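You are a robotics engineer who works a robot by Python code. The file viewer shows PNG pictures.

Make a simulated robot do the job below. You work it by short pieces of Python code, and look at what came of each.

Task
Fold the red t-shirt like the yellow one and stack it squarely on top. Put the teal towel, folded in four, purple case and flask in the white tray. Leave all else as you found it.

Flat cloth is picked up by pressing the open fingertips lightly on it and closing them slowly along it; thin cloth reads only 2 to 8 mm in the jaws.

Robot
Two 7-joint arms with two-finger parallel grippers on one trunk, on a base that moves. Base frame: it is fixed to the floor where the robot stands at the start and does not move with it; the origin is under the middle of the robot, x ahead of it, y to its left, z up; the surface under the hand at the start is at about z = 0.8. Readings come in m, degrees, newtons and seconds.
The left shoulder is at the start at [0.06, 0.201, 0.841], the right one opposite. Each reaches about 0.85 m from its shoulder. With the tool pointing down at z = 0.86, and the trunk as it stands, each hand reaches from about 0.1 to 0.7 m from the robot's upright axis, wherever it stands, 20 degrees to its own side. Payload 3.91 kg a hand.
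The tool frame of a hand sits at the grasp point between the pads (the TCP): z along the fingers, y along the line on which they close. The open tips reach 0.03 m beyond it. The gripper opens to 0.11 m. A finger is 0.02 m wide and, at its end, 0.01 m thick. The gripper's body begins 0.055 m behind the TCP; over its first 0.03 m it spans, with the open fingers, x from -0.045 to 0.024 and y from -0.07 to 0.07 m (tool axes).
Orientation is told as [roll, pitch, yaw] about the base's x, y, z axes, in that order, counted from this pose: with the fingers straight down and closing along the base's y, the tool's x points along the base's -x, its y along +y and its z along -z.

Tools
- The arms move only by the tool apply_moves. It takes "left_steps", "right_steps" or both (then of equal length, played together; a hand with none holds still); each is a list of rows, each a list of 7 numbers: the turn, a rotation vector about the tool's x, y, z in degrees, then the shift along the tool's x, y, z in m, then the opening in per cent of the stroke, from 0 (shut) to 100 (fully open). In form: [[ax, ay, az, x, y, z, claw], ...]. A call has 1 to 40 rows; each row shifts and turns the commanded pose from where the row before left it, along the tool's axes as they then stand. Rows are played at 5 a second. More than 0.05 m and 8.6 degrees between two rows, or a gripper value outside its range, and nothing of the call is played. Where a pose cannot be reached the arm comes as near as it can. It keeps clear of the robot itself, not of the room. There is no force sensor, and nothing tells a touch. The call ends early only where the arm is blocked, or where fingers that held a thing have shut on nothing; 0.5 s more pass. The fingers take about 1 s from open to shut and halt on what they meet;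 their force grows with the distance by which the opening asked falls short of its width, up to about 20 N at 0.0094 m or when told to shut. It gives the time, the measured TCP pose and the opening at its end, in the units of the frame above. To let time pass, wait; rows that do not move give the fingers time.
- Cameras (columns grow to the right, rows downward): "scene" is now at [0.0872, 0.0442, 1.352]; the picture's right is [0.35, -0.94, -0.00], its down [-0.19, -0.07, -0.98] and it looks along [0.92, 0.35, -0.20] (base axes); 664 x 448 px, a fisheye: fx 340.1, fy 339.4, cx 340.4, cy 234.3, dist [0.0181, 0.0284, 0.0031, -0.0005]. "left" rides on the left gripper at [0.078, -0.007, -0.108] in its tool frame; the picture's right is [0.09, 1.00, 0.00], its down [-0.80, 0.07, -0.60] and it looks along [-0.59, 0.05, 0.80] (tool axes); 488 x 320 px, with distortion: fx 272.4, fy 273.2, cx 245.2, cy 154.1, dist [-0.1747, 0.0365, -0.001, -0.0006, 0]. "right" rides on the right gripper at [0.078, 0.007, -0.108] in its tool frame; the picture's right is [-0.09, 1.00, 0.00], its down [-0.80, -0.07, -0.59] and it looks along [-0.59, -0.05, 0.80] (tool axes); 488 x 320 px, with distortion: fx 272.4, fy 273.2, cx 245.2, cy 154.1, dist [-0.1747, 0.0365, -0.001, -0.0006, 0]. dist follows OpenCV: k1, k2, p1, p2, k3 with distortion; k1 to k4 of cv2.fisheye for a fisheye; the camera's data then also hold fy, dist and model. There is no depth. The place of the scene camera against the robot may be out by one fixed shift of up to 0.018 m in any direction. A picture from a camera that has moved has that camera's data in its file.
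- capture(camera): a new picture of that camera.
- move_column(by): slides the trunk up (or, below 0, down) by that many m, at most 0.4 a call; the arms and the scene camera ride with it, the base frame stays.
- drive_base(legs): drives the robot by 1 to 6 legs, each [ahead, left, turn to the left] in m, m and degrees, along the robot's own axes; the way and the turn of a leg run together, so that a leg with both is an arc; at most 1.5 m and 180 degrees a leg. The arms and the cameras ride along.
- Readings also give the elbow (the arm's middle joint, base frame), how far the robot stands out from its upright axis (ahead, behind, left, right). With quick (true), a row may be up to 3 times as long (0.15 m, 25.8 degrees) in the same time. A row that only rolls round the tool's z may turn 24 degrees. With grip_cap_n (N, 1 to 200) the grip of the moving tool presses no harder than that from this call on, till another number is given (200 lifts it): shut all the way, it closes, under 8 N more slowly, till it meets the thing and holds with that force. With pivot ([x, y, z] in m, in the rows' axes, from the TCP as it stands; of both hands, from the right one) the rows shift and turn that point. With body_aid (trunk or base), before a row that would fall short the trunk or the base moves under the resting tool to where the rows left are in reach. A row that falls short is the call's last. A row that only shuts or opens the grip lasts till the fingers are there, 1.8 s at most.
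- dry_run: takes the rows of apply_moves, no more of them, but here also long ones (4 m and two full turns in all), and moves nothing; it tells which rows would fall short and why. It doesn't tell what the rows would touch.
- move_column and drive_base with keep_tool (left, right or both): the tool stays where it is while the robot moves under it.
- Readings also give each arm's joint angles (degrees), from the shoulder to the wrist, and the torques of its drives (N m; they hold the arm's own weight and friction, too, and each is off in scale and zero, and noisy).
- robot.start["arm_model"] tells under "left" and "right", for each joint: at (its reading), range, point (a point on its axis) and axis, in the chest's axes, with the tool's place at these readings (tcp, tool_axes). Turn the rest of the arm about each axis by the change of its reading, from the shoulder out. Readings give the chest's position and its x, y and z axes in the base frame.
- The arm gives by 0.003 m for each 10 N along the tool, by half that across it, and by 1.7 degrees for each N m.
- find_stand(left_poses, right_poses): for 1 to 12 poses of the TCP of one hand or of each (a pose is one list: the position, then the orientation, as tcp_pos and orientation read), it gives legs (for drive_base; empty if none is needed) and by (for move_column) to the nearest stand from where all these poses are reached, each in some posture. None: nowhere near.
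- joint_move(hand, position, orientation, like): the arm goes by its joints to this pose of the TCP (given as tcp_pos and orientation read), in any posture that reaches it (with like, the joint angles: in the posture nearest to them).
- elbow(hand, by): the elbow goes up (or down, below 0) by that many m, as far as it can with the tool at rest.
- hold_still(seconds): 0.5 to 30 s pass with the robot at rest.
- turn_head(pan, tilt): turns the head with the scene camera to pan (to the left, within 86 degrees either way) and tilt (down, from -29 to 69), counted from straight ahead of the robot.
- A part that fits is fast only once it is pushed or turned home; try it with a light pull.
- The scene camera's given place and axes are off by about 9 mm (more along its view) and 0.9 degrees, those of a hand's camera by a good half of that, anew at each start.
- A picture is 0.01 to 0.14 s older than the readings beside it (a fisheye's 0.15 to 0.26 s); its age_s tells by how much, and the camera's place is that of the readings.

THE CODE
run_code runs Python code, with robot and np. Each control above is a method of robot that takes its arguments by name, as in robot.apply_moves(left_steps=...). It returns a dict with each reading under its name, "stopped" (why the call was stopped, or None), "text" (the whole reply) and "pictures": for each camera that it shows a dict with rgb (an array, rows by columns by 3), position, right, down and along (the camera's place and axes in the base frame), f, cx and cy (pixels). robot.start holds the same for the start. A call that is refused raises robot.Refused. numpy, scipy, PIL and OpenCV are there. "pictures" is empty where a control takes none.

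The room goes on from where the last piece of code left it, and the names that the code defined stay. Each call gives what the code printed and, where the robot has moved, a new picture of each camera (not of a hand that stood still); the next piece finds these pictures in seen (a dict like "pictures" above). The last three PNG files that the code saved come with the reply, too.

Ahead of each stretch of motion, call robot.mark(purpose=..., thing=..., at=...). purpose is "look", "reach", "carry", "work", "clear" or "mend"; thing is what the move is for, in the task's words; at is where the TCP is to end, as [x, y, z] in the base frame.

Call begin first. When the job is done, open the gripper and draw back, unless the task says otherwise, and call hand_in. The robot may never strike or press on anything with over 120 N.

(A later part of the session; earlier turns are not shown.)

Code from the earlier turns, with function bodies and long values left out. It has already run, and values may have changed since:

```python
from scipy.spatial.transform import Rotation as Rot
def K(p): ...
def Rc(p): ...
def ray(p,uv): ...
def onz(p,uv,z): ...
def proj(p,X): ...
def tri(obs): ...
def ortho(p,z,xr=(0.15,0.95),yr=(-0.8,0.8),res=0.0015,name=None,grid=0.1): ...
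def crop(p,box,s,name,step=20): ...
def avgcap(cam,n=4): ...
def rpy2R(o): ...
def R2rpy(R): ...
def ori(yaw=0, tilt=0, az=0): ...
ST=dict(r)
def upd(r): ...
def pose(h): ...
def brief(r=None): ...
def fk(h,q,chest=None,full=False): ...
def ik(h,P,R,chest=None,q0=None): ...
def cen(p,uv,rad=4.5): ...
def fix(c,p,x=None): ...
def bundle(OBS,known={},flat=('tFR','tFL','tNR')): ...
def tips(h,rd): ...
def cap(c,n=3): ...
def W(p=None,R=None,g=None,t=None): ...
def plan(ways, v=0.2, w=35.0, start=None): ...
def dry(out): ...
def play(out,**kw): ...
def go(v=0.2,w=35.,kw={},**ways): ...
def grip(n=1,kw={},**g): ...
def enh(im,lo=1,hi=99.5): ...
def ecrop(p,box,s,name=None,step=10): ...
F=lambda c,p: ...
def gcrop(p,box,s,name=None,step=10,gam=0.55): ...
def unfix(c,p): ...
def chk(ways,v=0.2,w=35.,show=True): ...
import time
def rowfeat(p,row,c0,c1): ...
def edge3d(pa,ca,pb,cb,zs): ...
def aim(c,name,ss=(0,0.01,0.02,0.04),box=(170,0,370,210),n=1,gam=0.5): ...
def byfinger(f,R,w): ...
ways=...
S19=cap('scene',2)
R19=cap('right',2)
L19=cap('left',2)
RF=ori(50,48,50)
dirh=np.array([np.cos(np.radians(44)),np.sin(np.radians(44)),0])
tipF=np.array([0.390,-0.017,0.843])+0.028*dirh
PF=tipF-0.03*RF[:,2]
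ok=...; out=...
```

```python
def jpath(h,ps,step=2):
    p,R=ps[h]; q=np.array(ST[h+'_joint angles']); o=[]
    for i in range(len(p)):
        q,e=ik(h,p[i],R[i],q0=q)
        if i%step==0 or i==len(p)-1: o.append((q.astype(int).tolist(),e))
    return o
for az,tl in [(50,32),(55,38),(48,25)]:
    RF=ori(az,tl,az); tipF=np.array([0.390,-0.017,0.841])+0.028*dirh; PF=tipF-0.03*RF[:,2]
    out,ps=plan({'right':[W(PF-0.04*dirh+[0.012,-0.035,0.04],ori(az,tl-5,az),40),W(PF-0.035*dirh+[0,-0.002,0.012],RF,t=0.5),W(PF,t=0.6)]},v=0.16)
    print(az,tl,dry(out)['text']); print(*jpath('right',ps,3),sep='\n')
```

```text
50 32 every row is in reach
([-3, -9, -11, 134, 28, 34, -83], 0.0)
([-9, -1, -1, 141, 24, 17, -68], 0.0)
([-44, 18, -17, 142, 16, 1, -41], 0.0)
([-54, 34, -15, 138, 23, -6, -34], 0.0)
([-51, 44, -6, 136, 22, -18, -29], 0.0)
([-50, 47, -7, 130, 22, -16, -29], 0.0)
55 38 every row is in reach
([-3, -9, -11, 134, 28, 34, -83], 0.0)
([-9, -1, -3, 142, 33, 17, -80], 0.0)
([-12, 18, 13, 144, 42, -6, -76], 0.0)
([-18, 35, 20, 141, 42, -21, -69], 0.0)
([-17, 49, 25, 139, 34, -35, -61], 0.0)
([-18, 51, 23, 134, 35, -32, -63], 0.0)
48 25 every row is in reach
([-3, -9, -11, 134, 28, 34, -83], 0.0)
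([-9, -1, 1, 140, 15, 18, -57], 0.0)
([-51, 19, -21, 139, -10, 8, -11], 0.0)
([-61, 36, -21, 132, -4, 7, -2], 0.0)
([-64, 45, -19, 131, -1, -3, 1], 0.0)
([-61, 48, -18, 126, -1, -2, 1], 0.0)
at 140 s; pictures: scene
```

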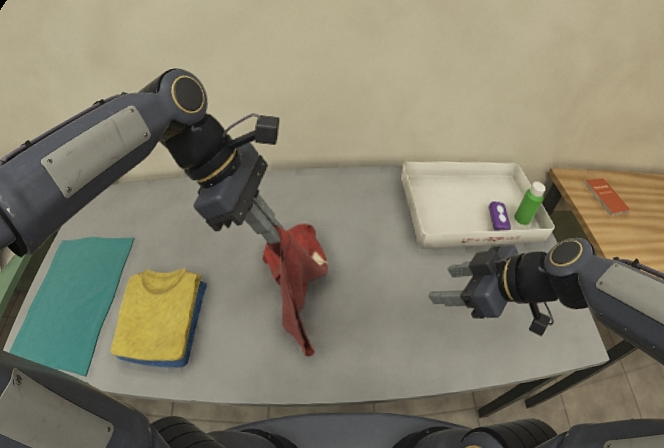

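```python
az,tl=55,38
RF=ori(az,tl,az); tipF=np.array([0.390,-0.017,0.840])+0.028*dirh; PF=tipF-0.03*RF[:,2]
robot.mark(purpose="reach", thing="red t-shirt", at=PF.tolist())
out,ps=plan({'right':[W(PF-0.04*dirh+[0.008,-0.035,0.04],ori(az,tl-4,az),42),W(PF-0.04*dirh+[0,-0.002,0.012],RF,t=0.5),W(PF,t=0.7)]},v=0.15)
d=dry(out); print(d['text'])
if 'every' in d['text']:
    r=play(out); brief(r); R20=aim('right','a.png',ss=(0,))
```

```text
every row is in reach
left [0.4606, 0.0208, 1.145] [-0.1, 25.2, 82.0] w 0.0034 q [-25.3, 7.3, -8.9, 96.6, 6.9, 78.1, 97.4]
right [0.3994, -0.0135, 0.8639] [-0.1, -37.8, 55.2] w 0.0458 q [-13.0, 52.6, 28.9, 134.2, 38.9, -35.4, -70.5]
t 143.7 base [0.0798, -0.089, 0.0] chest [0.0824, -0.0882, 1.0507]
at 144 s; pictures: scene, right, a.png
```

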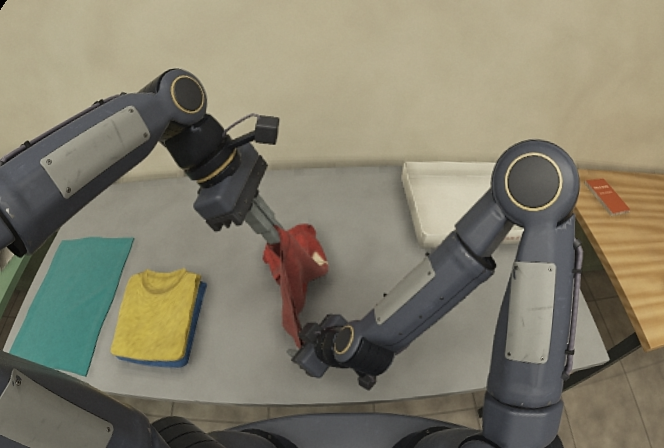

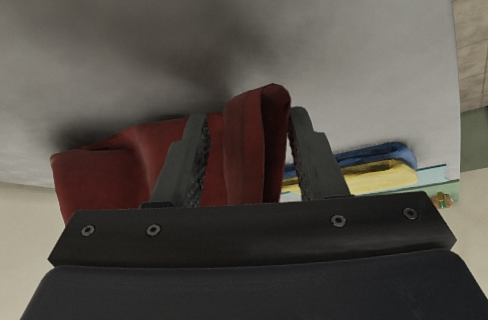

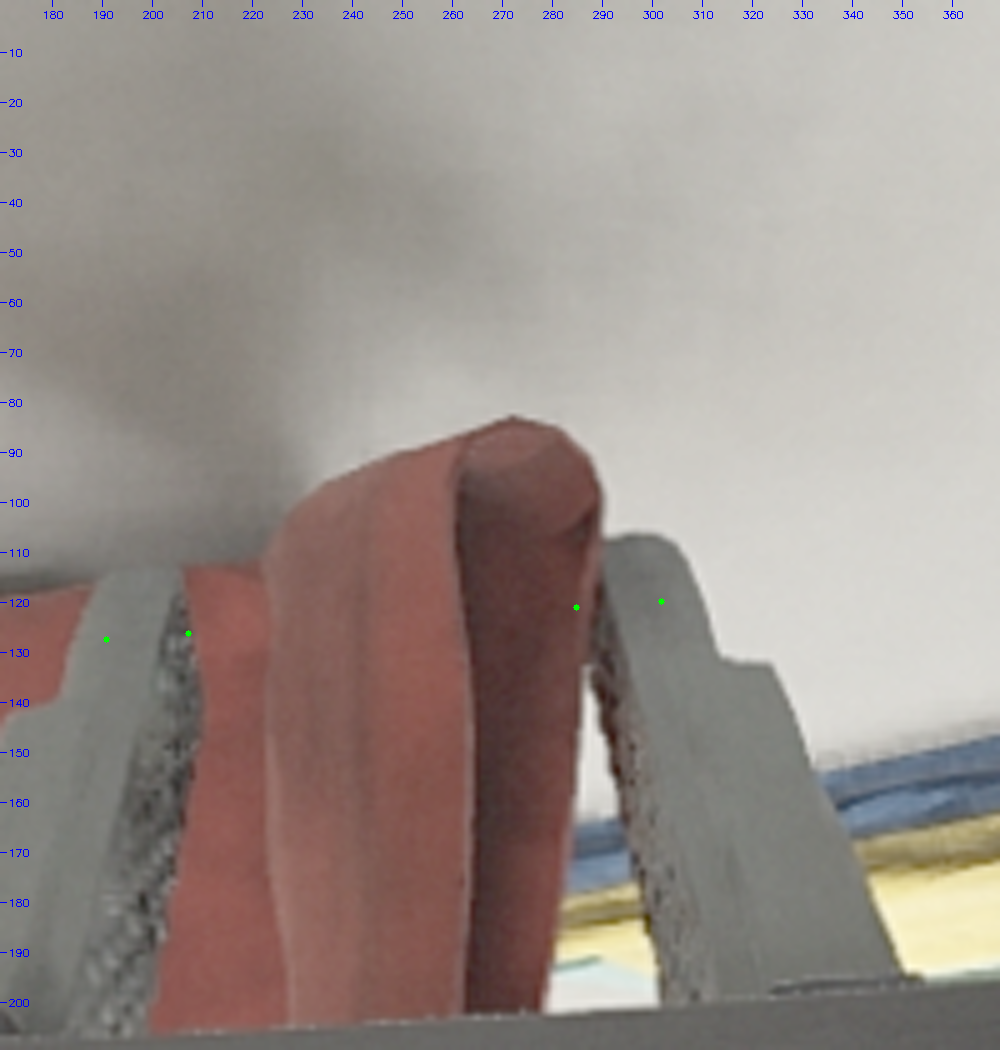

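```python
r=grip(n=4,right=0); print('w',ST['right_grip_width'])
def T(tip,R,g=None,t=None): return W(np.array(tip,float)-0.03*R[:,2],R,g,t)
def tip(h): p,R=pose(h); return p+0.03*R[:,2]
robot.mark(purpose="work", thing="red t-shirt", at=[0.43,-0.195,1.30])
ways={'left':[T([0.46,0.04,1.18],ori(85,22,-85)),T([0.45,0.07,1.24],ori(88,20,-70)),T([0.44,0.08,1.27],ori(90,18,-50))],
      'right':[T([0.43,-0.085,0.97],ori(65,25,45)),T([0.44,-0.17,1.14],ori(80,14,10)),T([0.44,-0.193,1.27],ori(90,14,-25))]}
out,ok=chk(ways,v=0.17,w=35)
if ok and ST['right_grip_width']>0.002:
    r=play(out); brief(r); time.sleep(2)
    S21=cap('scene',1); gcrop(S21,(150,80,520,400),3,'a.png',20,0.7)
```

```text
w 0.0034
17 rows every row is in reach
left [-32.  -3.  -4.  77. -11.  98. 113.] 0.0 elbow [0.13 0.24 1.36]
right [  16.   36.  109.   98.  129. -112. -169.] 144.3 elbow [ 0.33 -0.43  1.29]
left [0.4331, 0.0858, 1.2987] [-11.9, 13.8, 88.4] w 0.0034 q [-31.1, -2.8, -3.0, 76.8, -10.8, 98.3, 113.5]
right [0.4348, -0.1908, 1.2981] [-12.5, 5.8, 89.1] w 0.0034 q [-92.9, 15.5, -61.6, 72.3, -15.2, 102.5, -63.1]
t 160.7 base [0.0798, -0.089, 0.0] chest [0.0817, -0.0882, 1.0502]
at 163 s; pictures: scene, right, left, a.png
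```

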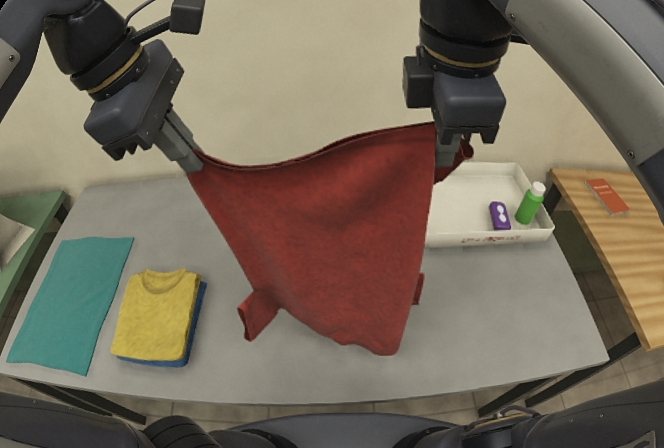

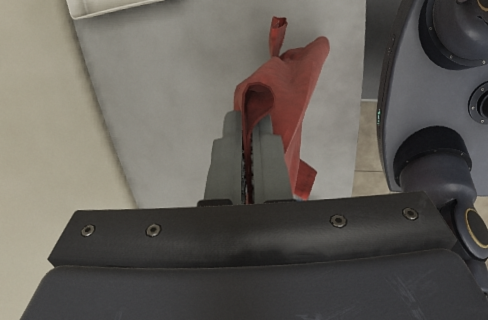

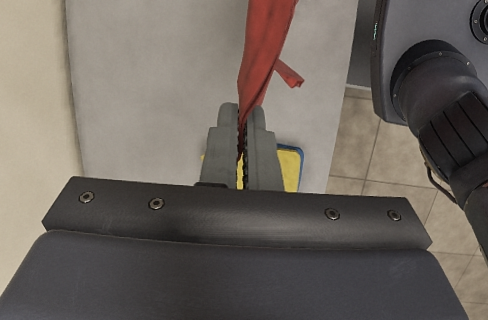

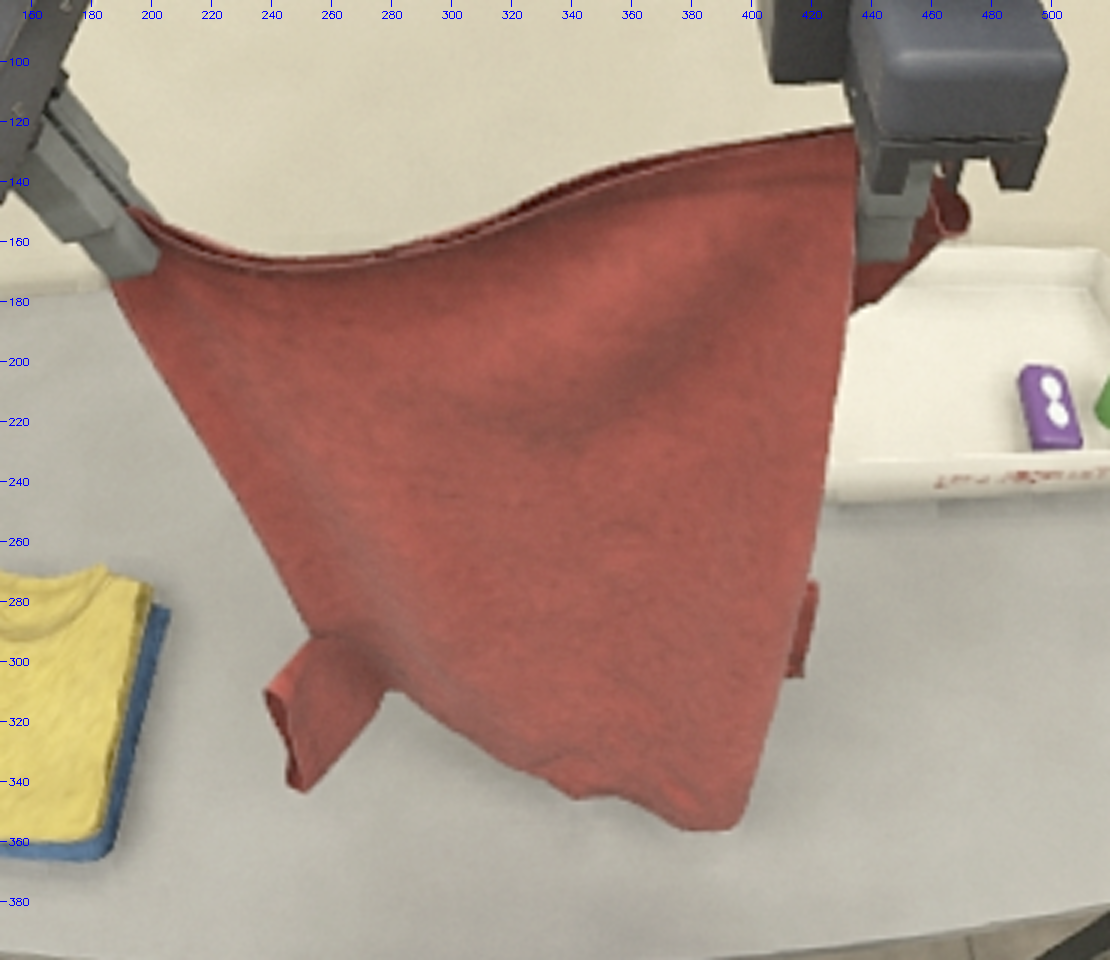

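```python
print(r['text'])
S21=cap('scene',6); R21=cap('right',6); L21=cap('left',4)
gcrop(S21,(400,100,490,200),9,'a.png',10,0.55); gcrop(R21,(190,0,350,210),5,'b.png',10,0.55); gcrop(L21,(190,0,330,200),4,'c.png',10,0.7);
```

```text
time_s: 160.7
left_tcp_pos: [0.4331, 0.0858, 1.2987]
left_orientation: [-11.9, 13.8, 88.4]
left_grip_width: 0.0034
left_joint angles: [-31.1, -2.8, -3.0, 76.8, -10.8, 98.3, 113.5]
left_joint torques: [-1.21, -2.33, 1.99, -5.41, 0.11, -0.37, 0.02]
left_elbow: [0.126, 0.237, 1.365]
right_tcp_pos: [0.4348, -0.1908, 1.2981]
right_orientation: [-12.5, 5.8, 89.1]
right_grip_width: 0.0034
right_joint angles: [-92.9, 15.5, -61.6, 72.3, -15.2, 102.5, -63.1]
right_joint torques: [-1.74, -1.22, 0.74, -5.79, -0.27, -0.16, 0.07]
right_elbow: [0.137, -0.317, 1.387]
left joints allow a turn about the tool's z of: [280.0, -60.0]
right joints allow a turn about the tool's z of: [170.0, -110.0]
trunk travel left (down, up): [-0.495, 0.095]
robot x, y, heading: [0.0798, -0.089, 0.0]
stands out: [0.4, 0.29, 0.4, 0.3]
chest position: [0.0817, -0.0882, 1.0502]
chest axes: [[1.0, 0.0019, -0.0009], [-0.0019, 1.0, -0.0004], [0.0009, 0.0004, 1.0]]
head pan, tilt: [0.1, 50.0]
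at 165 s; pictures: a.png, b.png, c.png
```

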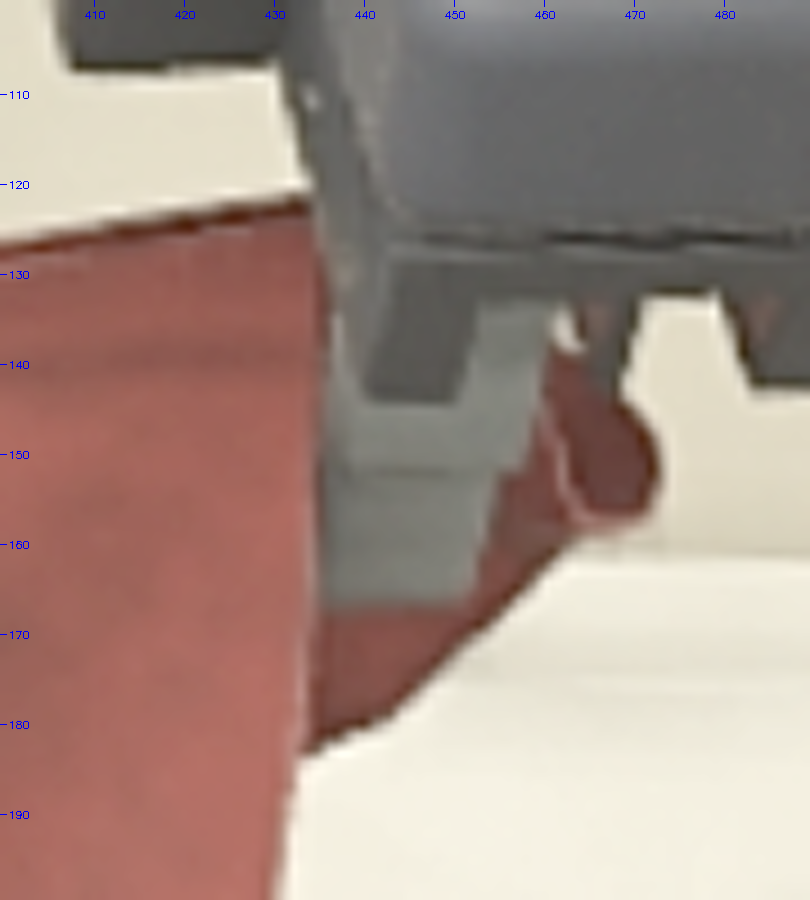

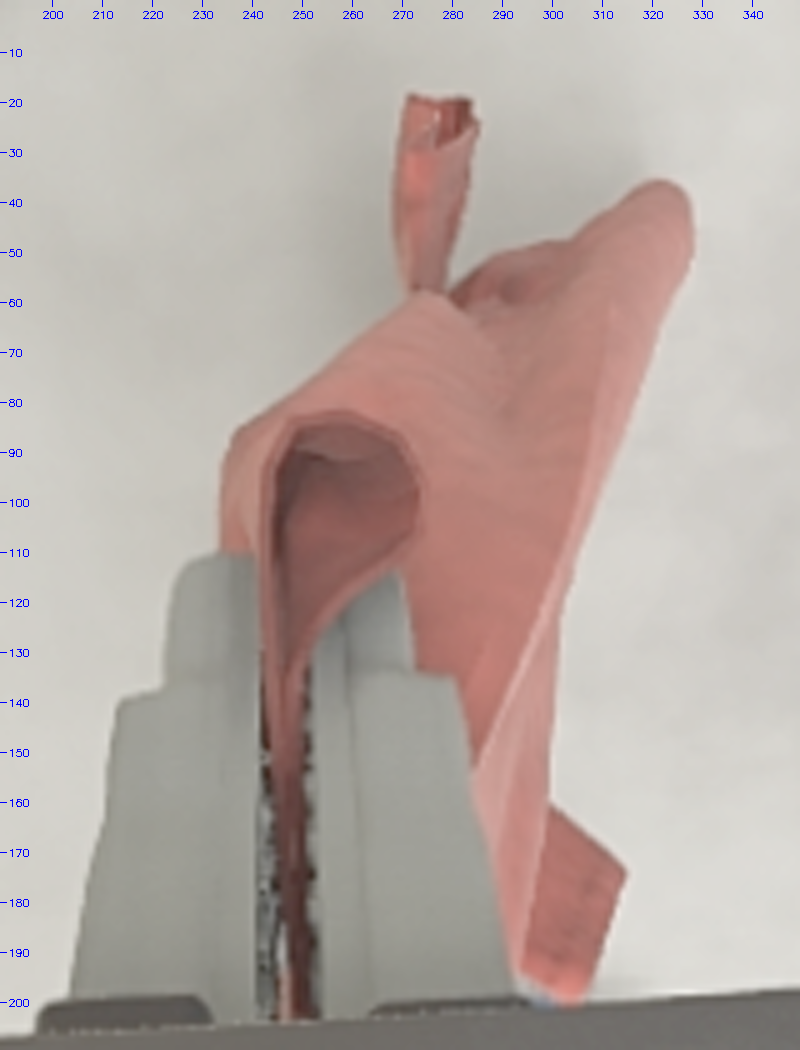

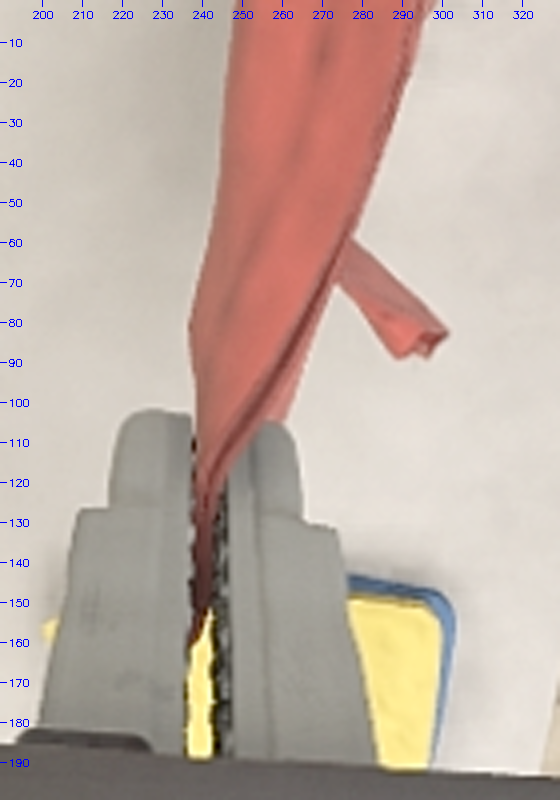

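```python
robot.mark(purpose="work", thing="red t-shirt", at=[0.36,-0.195,1.275])
ways={'left':[T([0.375,0.085,1.25],ori(90,12,0))],
      'right':[T([0.375,-0.208,1.25],ori(90,27,-65))]}
out,ok=chk(ways,v=0.1,w=25)
if ok:
    r=play(out); brief(r); time.sleep(2)
    S22=cap('scene',1); gcrop(S22,(130,100,540,420),3,'a.png',20,0.7)
```

```text
6 rows every row is in reach
left [-36.  -9.   6.  88. -23. 104. 124.] 0.0 elbow [0.1  0.26 1.35]
right [-108.   15.  -62.   84.  -28.  111.  -54.] 0.0 elbow [ 0.11 -0.32  1.39]
left [0.3686, 0.0844, 1.2792] [-12.2, -0.2, 89.9] w 0.0034 q [-35.8, -8.9, 6.4, 87.9, -22.9, 104.1, 124.7]
right [0.3685, -0.1956, 1.277] [-12.0, 24.3, 87.4] w 0.0034 q [-106.9, 13.9, -60.1, 83.7, -28.9, 111.8, -52.6]
t 166.8 base [0.0798, -0.089, 0.0] chest [0.0815, -0.0882, 1.0502]
at 169 s; pictures: scene, right, left, a.png
```

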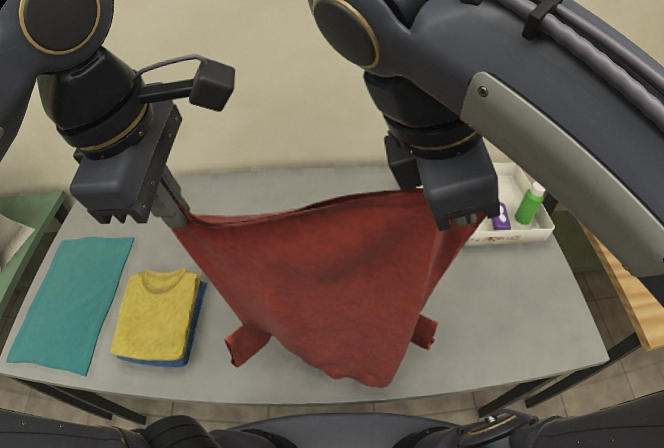

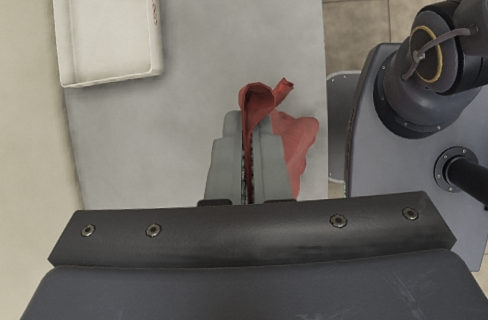

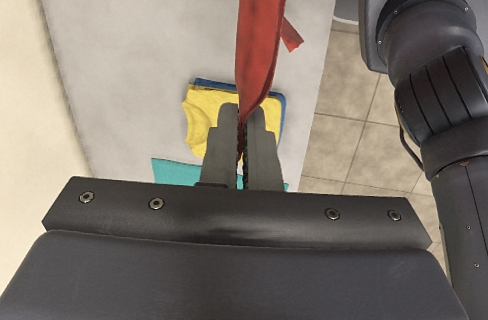

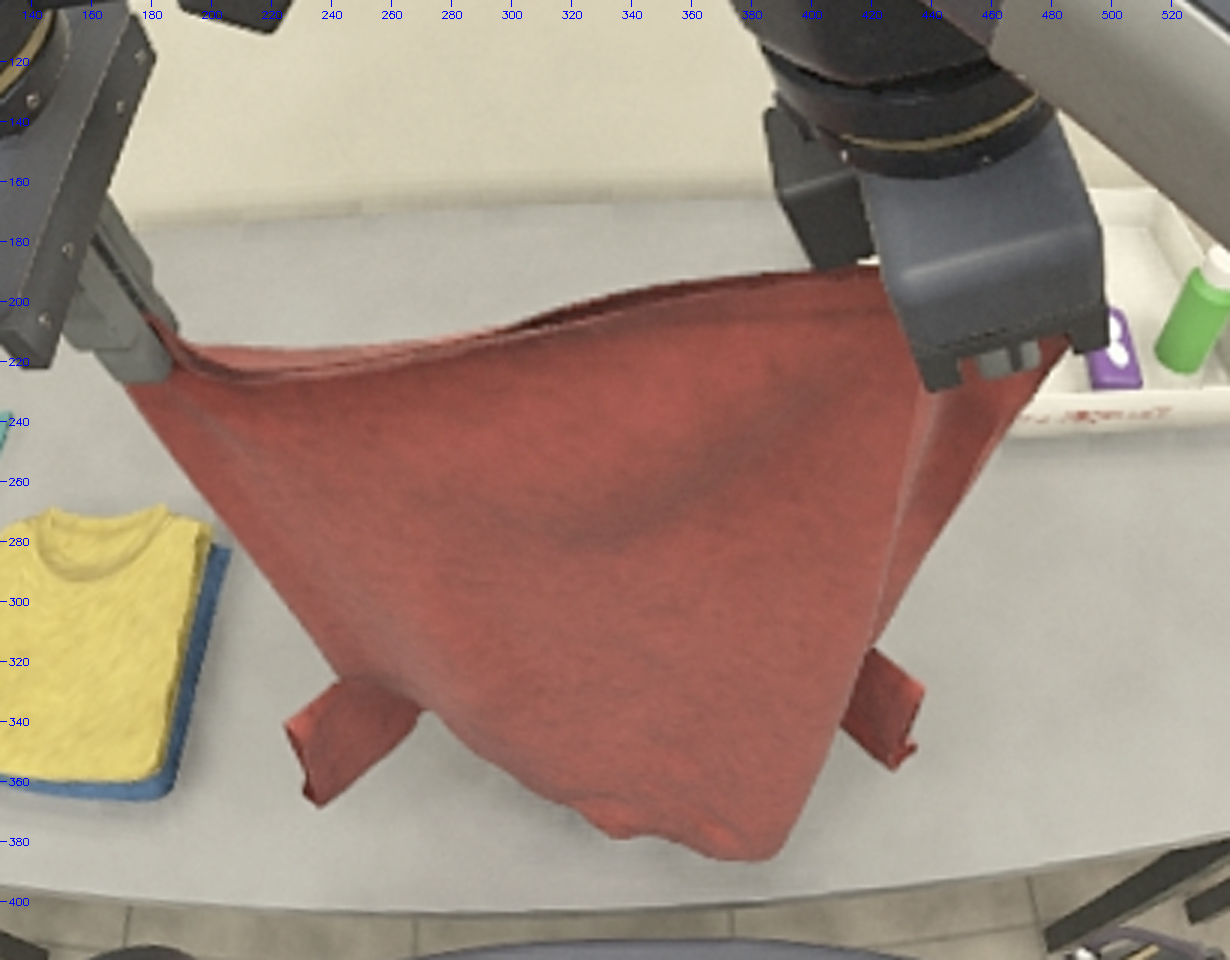

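```python
S22=cap('scene',3); L22=cap('left',3); R22=cap('right',3)
def match(pa,ua,pb,curve):
    C=np.array(curve,float); t=np.linspace(0,len(C)-1,200); U=np.c_[np.interp(t,range(len(C)),C[:,0]),np.interp(t,range(len(C)),C[:,1])]
    return min([tri([(pa,ua),(pb,u)]) for u in U],key=lambda x:x[1][0])
for ua in [(190,216),(200,222),(215,224),(240,222),(260,218)]: print(ua,match(S22,ua,L22,[(243,120),(258,103),(268,90),(276,60),(281,30),(286,0)]))
print('bottom fold',tri([(S22,(383,385)),(R22,(316,121))]))
print('r cuff',tri([(S22,(437,329)),(R22,(285,80))]))
print('tips',tip('left'),tip('right'))
gcrop(L22,(200,0,330,140),6,'a.png',10,0.7); gcrop(R22,(220,60,340,210),6,'b.png',10,0.6);
```

```text
(190, 216) (array([0.3625, 0.0632, 1.2658]), [3.110913578069112e-05, 3.110913578046144e-05])
(200, 222) (array([0.3586, 0.0529, 1.2612]), [2.7458818933734967e-05, 2.7458818933816573e-05])
(215, 224) (array([0.3574, 0.0373, 1.2593]), [4.431136852397055e-05, 4.431136852403585e-05])
(240, 222) (array([0.3573, 0.0129, 1.2613]), [0.00140666858033496, 0.0014066685803349281])
(260, 218) (array([0.3596, 0.0035, 1.2618]), [0.011055728693929175, 0.011055728693929203])
bottom fold (array([ 0.3218, -0.1668,  0.8162]), [0.0013702270496654197, 0.0013702270496653145])
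r cuff (array([ 0.3746, -0.2459,  0.9694]), [0.0009494057797368206, 0.000949405779736765])
tips [0.3749 0.0845 1.2499] [ 0.3742 -0.2079  1.2503]
at 173 s; pictures: a.png, b.png
```

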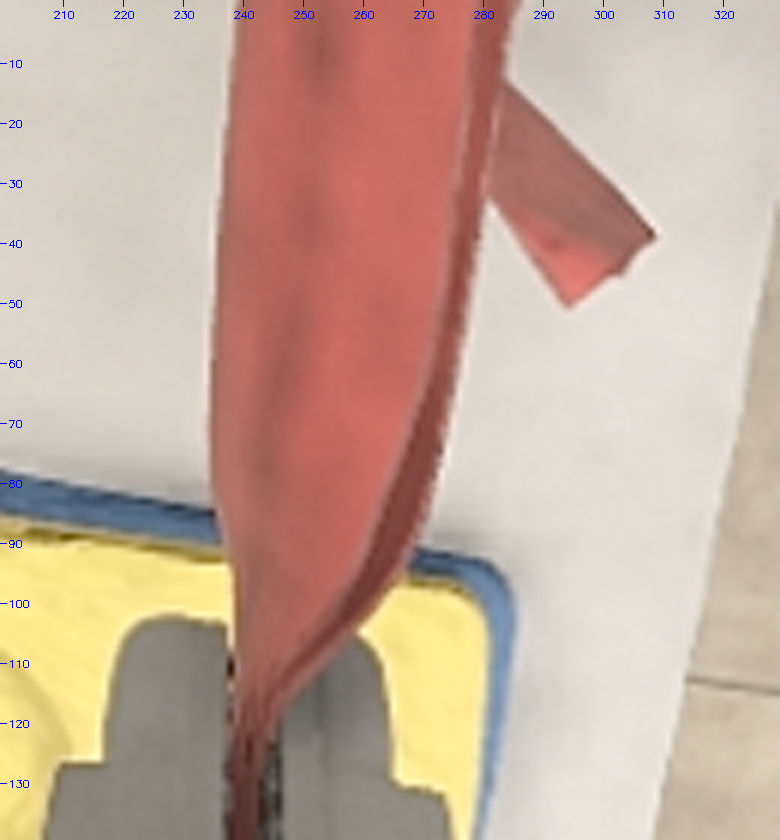

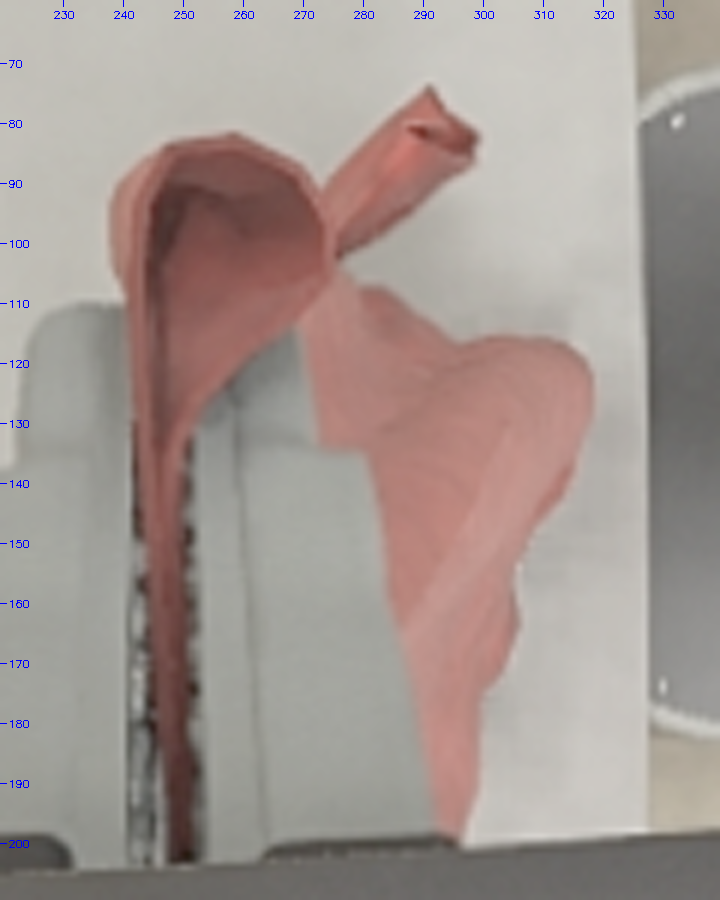

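```python
print(ST['left_joint torques'],ST['right_joint torques'])
ways={'left':[T([0.375,0.094,1.25],ori(90,12,0))],
      'right':[T([0.375,-0.214,1.25],ori(90,32,-62))]}
out,ok=chk(ways,v=0.03,w=12,show=False)
if ok:
    r=play(out); brief(r); print(ST['left_joint torques'],ST['right_joint torques']); time.sleep(1.5)
    S22=cap('scene',1); gcrop(S22,(130,100,540,420),3,'a.png',20,0.7)
```

```text
[-0.36, -1.03, 1.48, -5.97, -0.16, -0.11, -0.08] [-0.71, -0.35, 0.35, -6.24, -0.47, 0.18, 0.0]
4 rows every row is in reach
left [0.3689, 0.0941, 1.2789] [-11.9, 0.0, 90.1] w 0.0034 q [-35.1, -9.7, 5.4, 87.9, -22.8, 104.3, 123.0]
right [0.3678, -0.2006, 1.2752] [-16.7, 27.8, 86.0] w 0.0034 q [-109.9, 12.7, -59.7, 86.9, -34.2, 111.0, -50.2]
t 174.1 base [0.0798, -0.089, 0.0] chest [0.0814, -0.0882, 1.0502]
[-0.37, -0.62, 1.57, -5.65, -0.28, -0.12, -0.03] [-1.6, -0.62, 0.15, -5.73, -0.71, 0.15, 0.09]
at 176 s; pictures: scene, right, left, a.png
```

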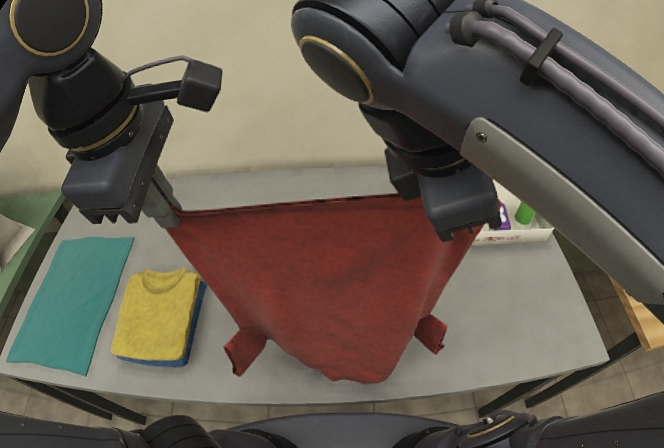

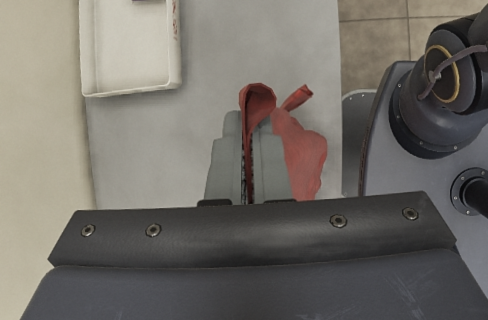

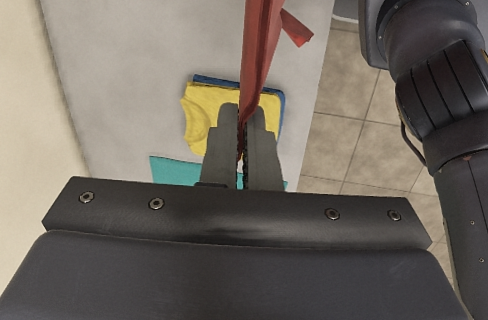

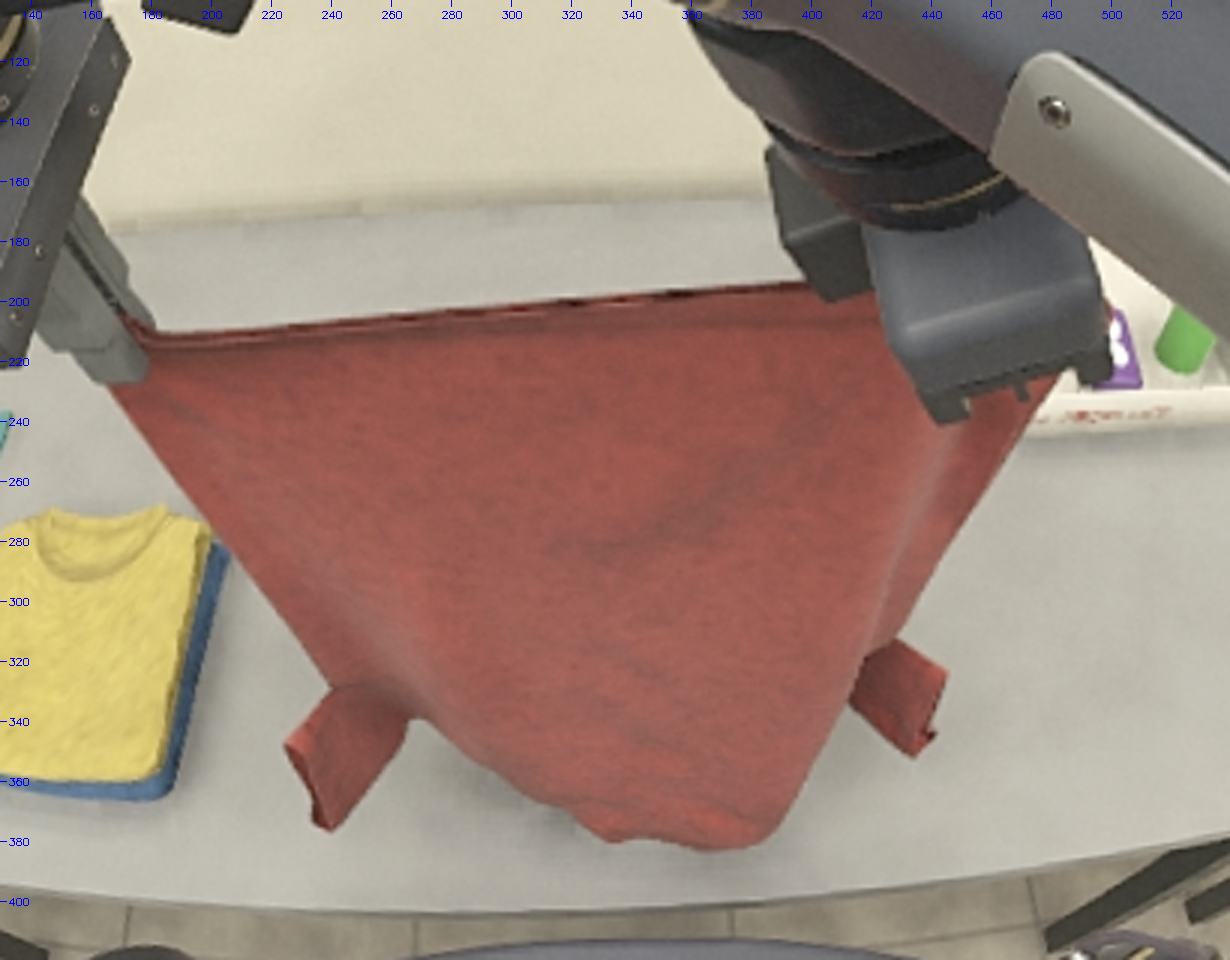

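```python
robot.mark(purpose="work", thing="red t-shirt", at=[0.78,-0.21,0.84])
r=upd(robot.drive_base(legs=[[-0.13,0,0]])); brief(r); print(tip('left'),tip('right'))
yl,yr=0.093,-0.213
RL=ori(90,12,0); RR=ori(90,32,-62)
ways={'left':[T([0.25,yl,1.13],RL),T([0.30,yl,0.97],RL),T([0.42,yl,0.875],RL),T([0.65,yl,0.835],ori(90,15,0))],
      'right':[T([0.25,yr,1.13],RR),T([0.30,yr,0.97],RR),T([0.42,yr,0.875],RR),T([0.65,yr,0.835],ori(90,35,-55))]}
out,ok=chk(ways,v=0.17)
```

```text
left [0.2387, 0.0939, 1.2791] [-11.9, 0.0, 90.0] w 0.0034 q [-35.1, -9.7, 5.4, 87.9, -22.8, 104.3, 122.9]
right [0.2369, -0.2008, 1.2756] [-16.7, 27.8, 85.9] w 0.0034 q [-109.9, 12.8, -59.6, 86.8, -34.1, 111.1, -50.2]
t 178.0 base [-0.0486, -0.0931, 0.1] chest [-0.0491, -0.0883, 1.0503]
[0.2449 0.0939 1.2497] [ 0.2445 -0.2148  1.2502]
22 rows every row is in reach
left [ -3.  64.  -1.  54. -25.  50. 104.] 0.0 elbow [0.31 0.15 1.2 ]
right [-30.  80. -36.  48. -21.  55. -59.] 0.0 elbow [ 0.3  -0.15  1.16]
at 178 s; pictures: scene, right, left
```

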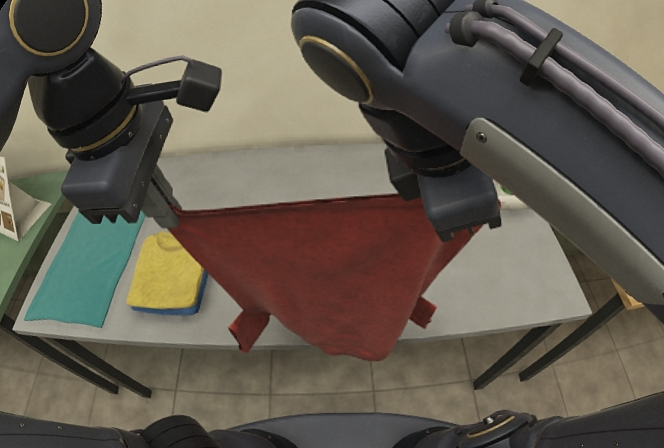

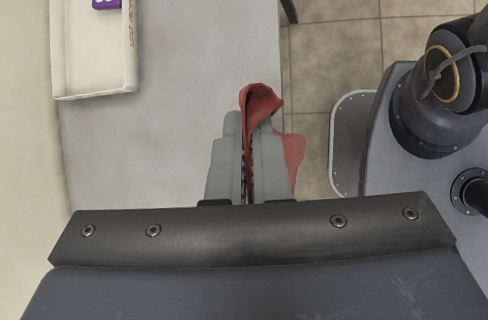

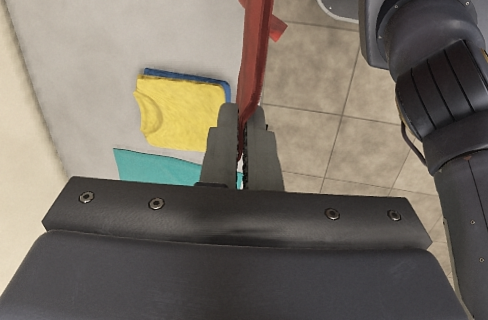

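```python
time.sleep(1.0)
ways={'left':[T([0.232,yl,1.15],RL),T([0.29,yl,0.98],RL),T([0.42,yl,0.875],RL),T([0.645,yl,0.835],ori(90,15,0))],
      'right':[T([0.232,yr,1.15],RR),T([0.29,yr,0.98],RR),T([0.42,yr,0.875],RR),T([0.645,yr,0.835],ori(90,35,-55))]}
out,ok=chk(ways,v=0.16,show=False)
if ok:
    r=play(out); brief(r)
```

```text
24 rows every row is in reach
left [0.6384, 0.0935, 0.8639] [-14.9, 0.2, 90.1] w 0.0034 q [-4.2, 62.3, -4.1, 56.6, -22.1, 48.5, 103.0]
right [0.6361, -0.1979, 0.8598] [-21.6, 28.0, 84.5] w 0.0034 q [-31.4, 78.4, -36.7, 51.1, -20.8, 53.9, -58.0]
t 187.2 base [-0.0484, -0.0931, 0.1] chest [-0.046, -0.0881, 1.0496]
at 187 s; pictures: scene, right, left
```

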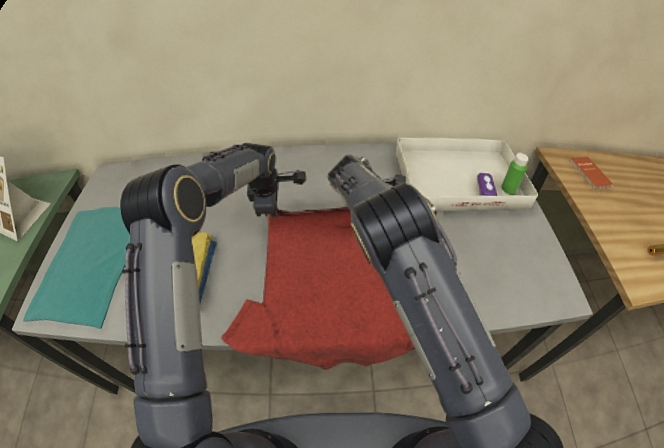

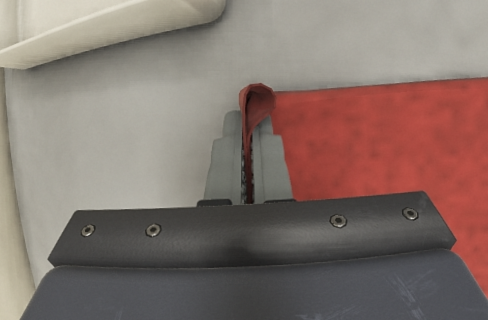

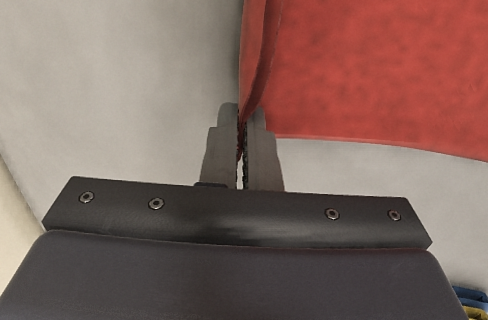

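```python
r=upd(robot.drive_base(legs=[[0.13,0,0]])); brief(r); print(tip('left'),tip('right'))
tl,tr=tip('left'),tip('right')
r=go(left=[T([tl[0]+0.003,tl[1]-0.002,0.811],ori(90,13,0))],right=[T([tr[0]+0.003,tr[1]+0.002,0.814],ori(90,33,-57))],v=0.06); brief(r)
S23=cap('scene',2); ortho(S23,0.805,xr=(0.25,0.9),yr=(-0.45,0.5),res=0.001,name='a.png',grid=0.05);
```

```text
left [0.7679, 0.0924, 0.8637] [-14.9, 0.1, 90.0] w 0.0034 q [-4.2, 62.2, -4.2, 56.7, -22.1, 48.3, 103.1]
right [0.7653, -0.1994, 0.8587] [-21.7, 28.0, 84.4] w 0.0034 q [-31.4, 78.4, -36.7, 51.1, -20.8, 53.8, -57.9]
t 189.8 base [0.0803, -0.0858, 0.1] chest [0.0833, -0.0881, 1.0496]
[0.7756 0.0923 0.8347] [ 0.7751 -0.2135  0.8341]
left [0.7716, 0.0907, 0.8403] [-13.1, 0.2, 89.9] w 0.0034 q [-3.4, 66.2, -4.0, 52.7, -21.4, 50.0, 102.1]
right [0.7691, -0.1977, 0.8399] [-19.6, 27.2, 85.3] w 0.0034 q [-28.9, 80.9, -35.1, 47.1, -20.0, 55.4, -59.3]
t 190.7 base [0.0802, -0.0858, 0.1] chest [0.0829, -0.0881, 1.0497]
at 191 s; pictures: scene, right, left, a.png
```

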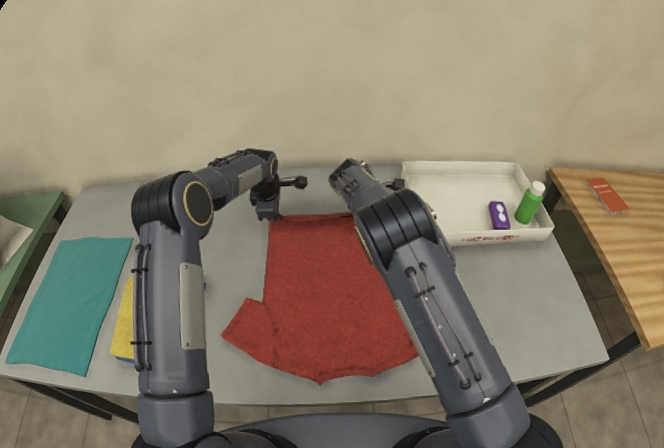

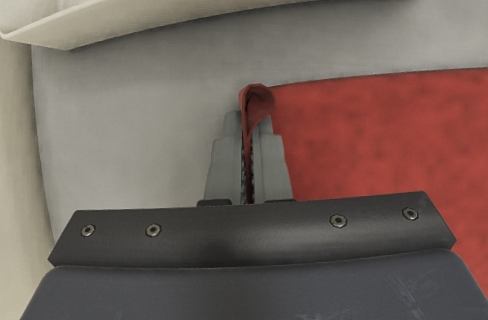

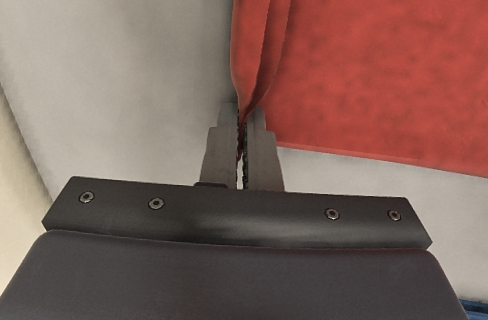

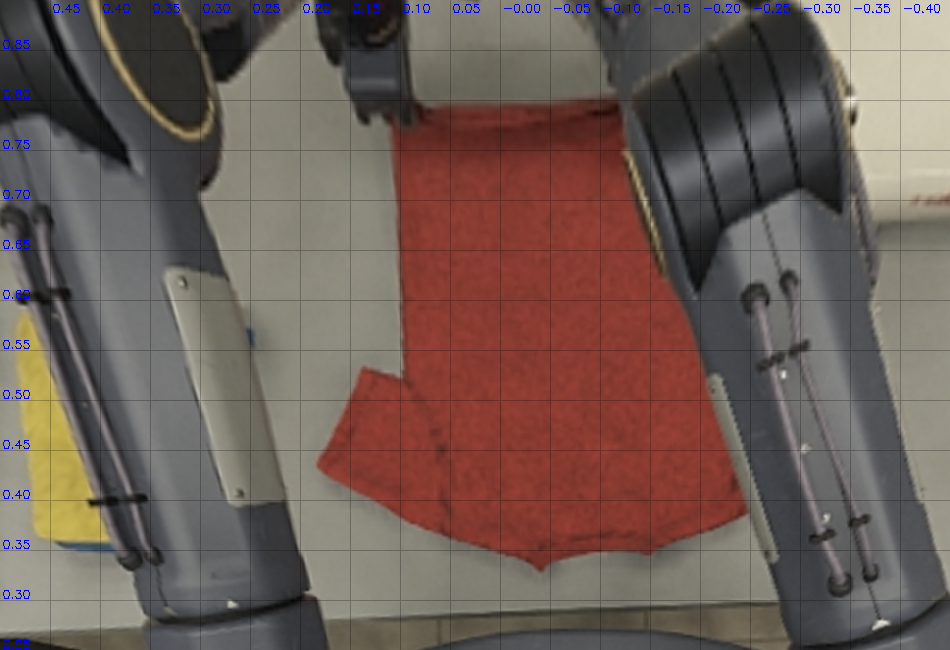

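```python
def segd(a,b,c,d):
    t=np.linspace(0,1,15)[:,None]; A=a+(b-a)*t; C=c+(d-c)*t
    return np.linalg.norm(A[:,None]-C[None],axis=2).min()
def fkb(h,q,base):
    P,R,pts=fk(h,q,[0,0,0],True); A=np.array(ST['chest axes']).T; Z=Rot.from_euler('z',base[2],degrees=True).as_matrix()@A.T
    c=np.array([base[0],base[1],base[3]]); return c+Z@P,Z@R,pts@Z.T+c
def ikb(h,P,R,base,q0):
    Z=np.array(ST['chest axes']).T@Rot.from_euler('z',-base[2],degrees=True).as_matrix(); c=np.array([base[0],base[1],base[3]])
    return ik(h,Z@(np.array(P)-c),Z@R,[0,0,0],q0)
def caps(h,q,base):
    P,R,p=fkb(h,q,base)
    return [(p[1],p[3],.058),(p[3],p[4],.055),(p[4],p[5],.05),(p[5],P-0.08*R[:,2],.05),(P-.08*R[:,2]-.05*R[:,1],P-.08*R[:,2]+.05*R[:,1],.035),(P-.13*R[:,2],P-.115*R[:,2]+.085*R[:,0],.022),(P-.05*R[:,2],P+.03*R[:,2],.02)]
def clear(ql,qr,base):
    return round(min(segd(a,b,c,d)-r1-r2 for a,b,r1 in caps('left',ql,base) for c,d,r2 in caps('right',qr,base)),3)
QL=[-5,50,5,70,-20,50,15]; QR=[5,50,5,70,-20,50,15]
def test(base,L,Rr):
    ql,qr=QL,QR; o=[]
    for (pl,Rl),(pr,R_) in zip(L,Rr):
        ql,el=ikb('left',np.array(pl)-.03*Rl[:,2],Rl,base,ql); qr,er=ikb('right',np.array(pr)-.03*R_[:,2],R_,base,qr)
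        o.append((clear(ql,qr,base),el,er,int(ql[3]),int(qr[3])))
    return o
for base in [(0.08,-0.088,0,1.05),(0.08,0.0,0,1.05),(0.08,0.06,0,1.05),(0.08,-0.04,-15,1.05),(0.08,0.03,-20,1.05)]:
    far=[([.78,.09,.8],ori(0,12)),([.78,.03,.87],ori(0,12)),([.78,-.04,.82],ori(0,12))]
    near=[([.46,.15,.8],ori(0,0)),([.46,.0,.94],ori(0,0)),([.46,-.13,.82],ori(0,0))]
    print(base,'Lfar',test(base,far,near))
```

```text
(0.08, -0.088, 0, 1.05) Lfar [(np.float64(-0.025), 0.0, 0.0, 48, 66), (np.float64(-0.001), 0.0, 0.0, 45, 92), (np.float64(0.09), 0.0, 0.0, 40, 113)]
(0.08, 0.0, 0, 1.05) Lfar [(np.float64(-0.016), 0.0, 0.0, 44, 86), (np.float64(0.024), 0.0, 0.0, 36, 104), (np.float64(0.091), 0.0, 0.0, 21, 119)]
(0.08, 0.06, 0, 1.05) Lfar [(np.float64(-0.012), 0.0, 0.0, 37, 96), (np.float64(0.036), 0.0, 0.0, 22, 110), (np.float64(0.1), 12.5, 0.0, 5, 121)]
(0.08, -0.04, -15, 1.05) Lfar [(np.float64(-0.005), 0.0, 0.0, 66, 65), (np.float64(0.026), 0.0, 0.0, 63, 88), (np.float64(0.119), 0.0, 0.0, 57, 105)]
(0.08, 0.03, -20, 1.05) Lfar [(np.float64(0.007), 0.0, 0.0, 68, 76), (np.float64(0.046), 0.0, 0.0, 63, 92), (np.float64(0.129), 0.0, 0.0, 54, 105)]
at 191 s; pictures: none, as the robot has not moved
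```

```python
def test(base,L,Rr):
    ql,qr=QL,QR; o=[]
    for (pl,Rl),(pr,R_) in zip(L,Rr):
        ql,el=ikb('left',np.array(pl)-.03*Rl[:,2],Rl,base,ql); qr,er=ikb('right',np.array(pr)-.03*R_[:,2],R_,base,qr)
        o.append((float(clear(ql,qr,base)),el,er,int(ql[3]),int(qr[3])))
    return o
for base in [(0.08,-0.088,0,1.14),(0.08,-0.088,-15,1.14),(0.08,-0.088,-25,1.05),(0.08,-0.088,-25,1.14),(0.08,-0.02,-25,1.14),(0.08,-0.02,-30,1.05),(0.08,-0.088,-35,1.14)]:
    far=[([.765,.09,.8],ori(0,8)),([.765,.03,.87],ori(0,8)),([.765,-.04,.82],ori(0,8))]
    near=[([.47,.145,.8],ori(0,0)),([.47,.0,.94],ori(0,0)),([.47,-.13,.82],ori(0,0))]
    print(base,'Lfar',test(base,far,near))
```

```text
(0.08, -0.088, 0, 1.14) Lfar [(-0.007, 0.0, 0.0, 44, 62), (0.005, 0.0, 0.0, 45, 95), (0.094, 0.0, 0.0, 35, 109)]
(0.08, -0.088, -15, 1.14) Lfar [(0.009, 0.0, 0.0, 63, 47), (0.027, 0.0, 0.0, 65, 83), (0.121, 0.0, 0.0, 59, 98)]
(0.08, -0.088, -25, 1.05) Lfar [(-0.022, 0.0, 0.0, 75, 40), (0.012, 0.0, 0.0, 74, 71), (0.125, 0.0, 0.0, 72, 92)]
(0.08, -0.088, -25, 1.14) Lfar [(-0.005, 0.0, 0.0, 72, 36), (0.022, 0.0, 0.0, 75, 75), (0.127, 0.0, 0.0, 70, 90)]
(0.08, -0.02, -25, 1.14) Lfar [(0.009, 0.0, 0.0, 72, 57), (0.053, 0.0, 0.0, 72, 85), (0.141, 0.0, 0.0, 64, 95)]
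(0.08, -0.02, -30, 1.05) Lfar [(-0.01, 0.0, 0.0, 79, 56), (0.027, 0.0, 0.0, 76, 77), (0.128, 0.0, 0.0, 72, 93)]
(0.08, -0.088, -35, 1.14) Lfar [(-0.024, 0.0, 0.0, 79, 22), (-0.001, 0.0, 0.0, 82, 67), (0.116, 0.0, 0.0, 79, 82)]
at 191 s; pictures: none, as the robot has not moved
```

```python
for base in [(0.08,-0.088,0,1.05),(0.08,-0.088,0,1.14),(0.08,-0.088,12,1.05),(0.10,-0.088,0,1.05)]:
  for tl in (26,32):
    far=[([.77,.09,.8],ori(0,tl)),([.77,.03,.87],ori(0,tl)),([.77,-.04,.82],ori(0,tl-5)),([.77,-.04,.82],ori(0,tl-5))]
    near=[([.47,.145,.8],ori(0,0)),([.47,.0,.94],ori(0,0)),([.47,-.08,.88],ori(0,0)),([.47,-.13,.82],ori(0,0))]
    print(base,tl,'Rfar',test(base,near,far))
```

```text
(0.08, -0.088, 0, 1.05) 26 Rfar [(0.062, 0.0, 1.8, 119, 5), (-0.012, 0.0, 0.0, 110, 36), (-0.025, 0.0, 0.0, 107, 45), (-0.026, 0.0, 0.0, 102, 45)]
(0.08, -0.088, 0, 1.05) 32 Rfar [(0.049, 0.0, 0.0, 119, 25), (-0.024, 0.0, 0.0, 110, 46), (-0.034, 0.0, 0.0, 107, 53), (-0.03, 0.0, 0.0, 102, 53)]
(0.08, -0.088, 0, 1.14) 26 Rfar [(0.057, 0.0, 11.8, 115, 5), (-0.009, 0.0, 0.0, 115, 35), (-0.017, 0.0, 0.0, 108, 41), (-0.021, 0.0, 0.0, 100, 41)]
(0.08, -0.088, 0, 1.14) 32 Rfar [(0.048, 0.0, 0.0, 115, 8), (-0.024, 0.0, 0.0, 115, 44), (-0.029, 0.0, 0.0, 108, 49), (-0.033, 0.0, 0.0, 100, 49)]
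(0.08, -0.088, 12, 1.05) 26 Rfar [(0.068, 0.0, 0.0, 110, 41), (-0.015, 0.0, 0.0, 101, 56), (-0.012, 0.0, 0.0, 97, 62), (0.005, 0.0, 0.0, 92, 62)]
(0.08, -0.088, 12, 1.05) 32 Rfar [(0.056, 0.0, 0.0, 110, 48), (-0.027, 0.0, 0.0, 101, 62), (-0.029, 0.0, 0.0, 97, 69), (-0.007, 0.0, 0.0, 92, 69)]
(0.1, -0.088, 0, 1.05) 26 Rfar [(0.072, 0.0, 0.0, 123, 24), (-0.008, 0.0, 0.0, 114, 45), (-0.023, 0.0, 0.0, 110, 52), (-0.018, 0.0, 0.0, 105, 52)]
(0.1, -0.088, 0, 1.05) 32 Rfar [(0.062, 0.0, 0.0, 123, 35), (-0.018, 0.0, 0.0, 114, 53), (-0.034, 0.0, 0.0, 110, 60), (-0.026, 0.0, 0.0, 105, 60)]
at 191 s; pictures: none, as the robot has not moved
```

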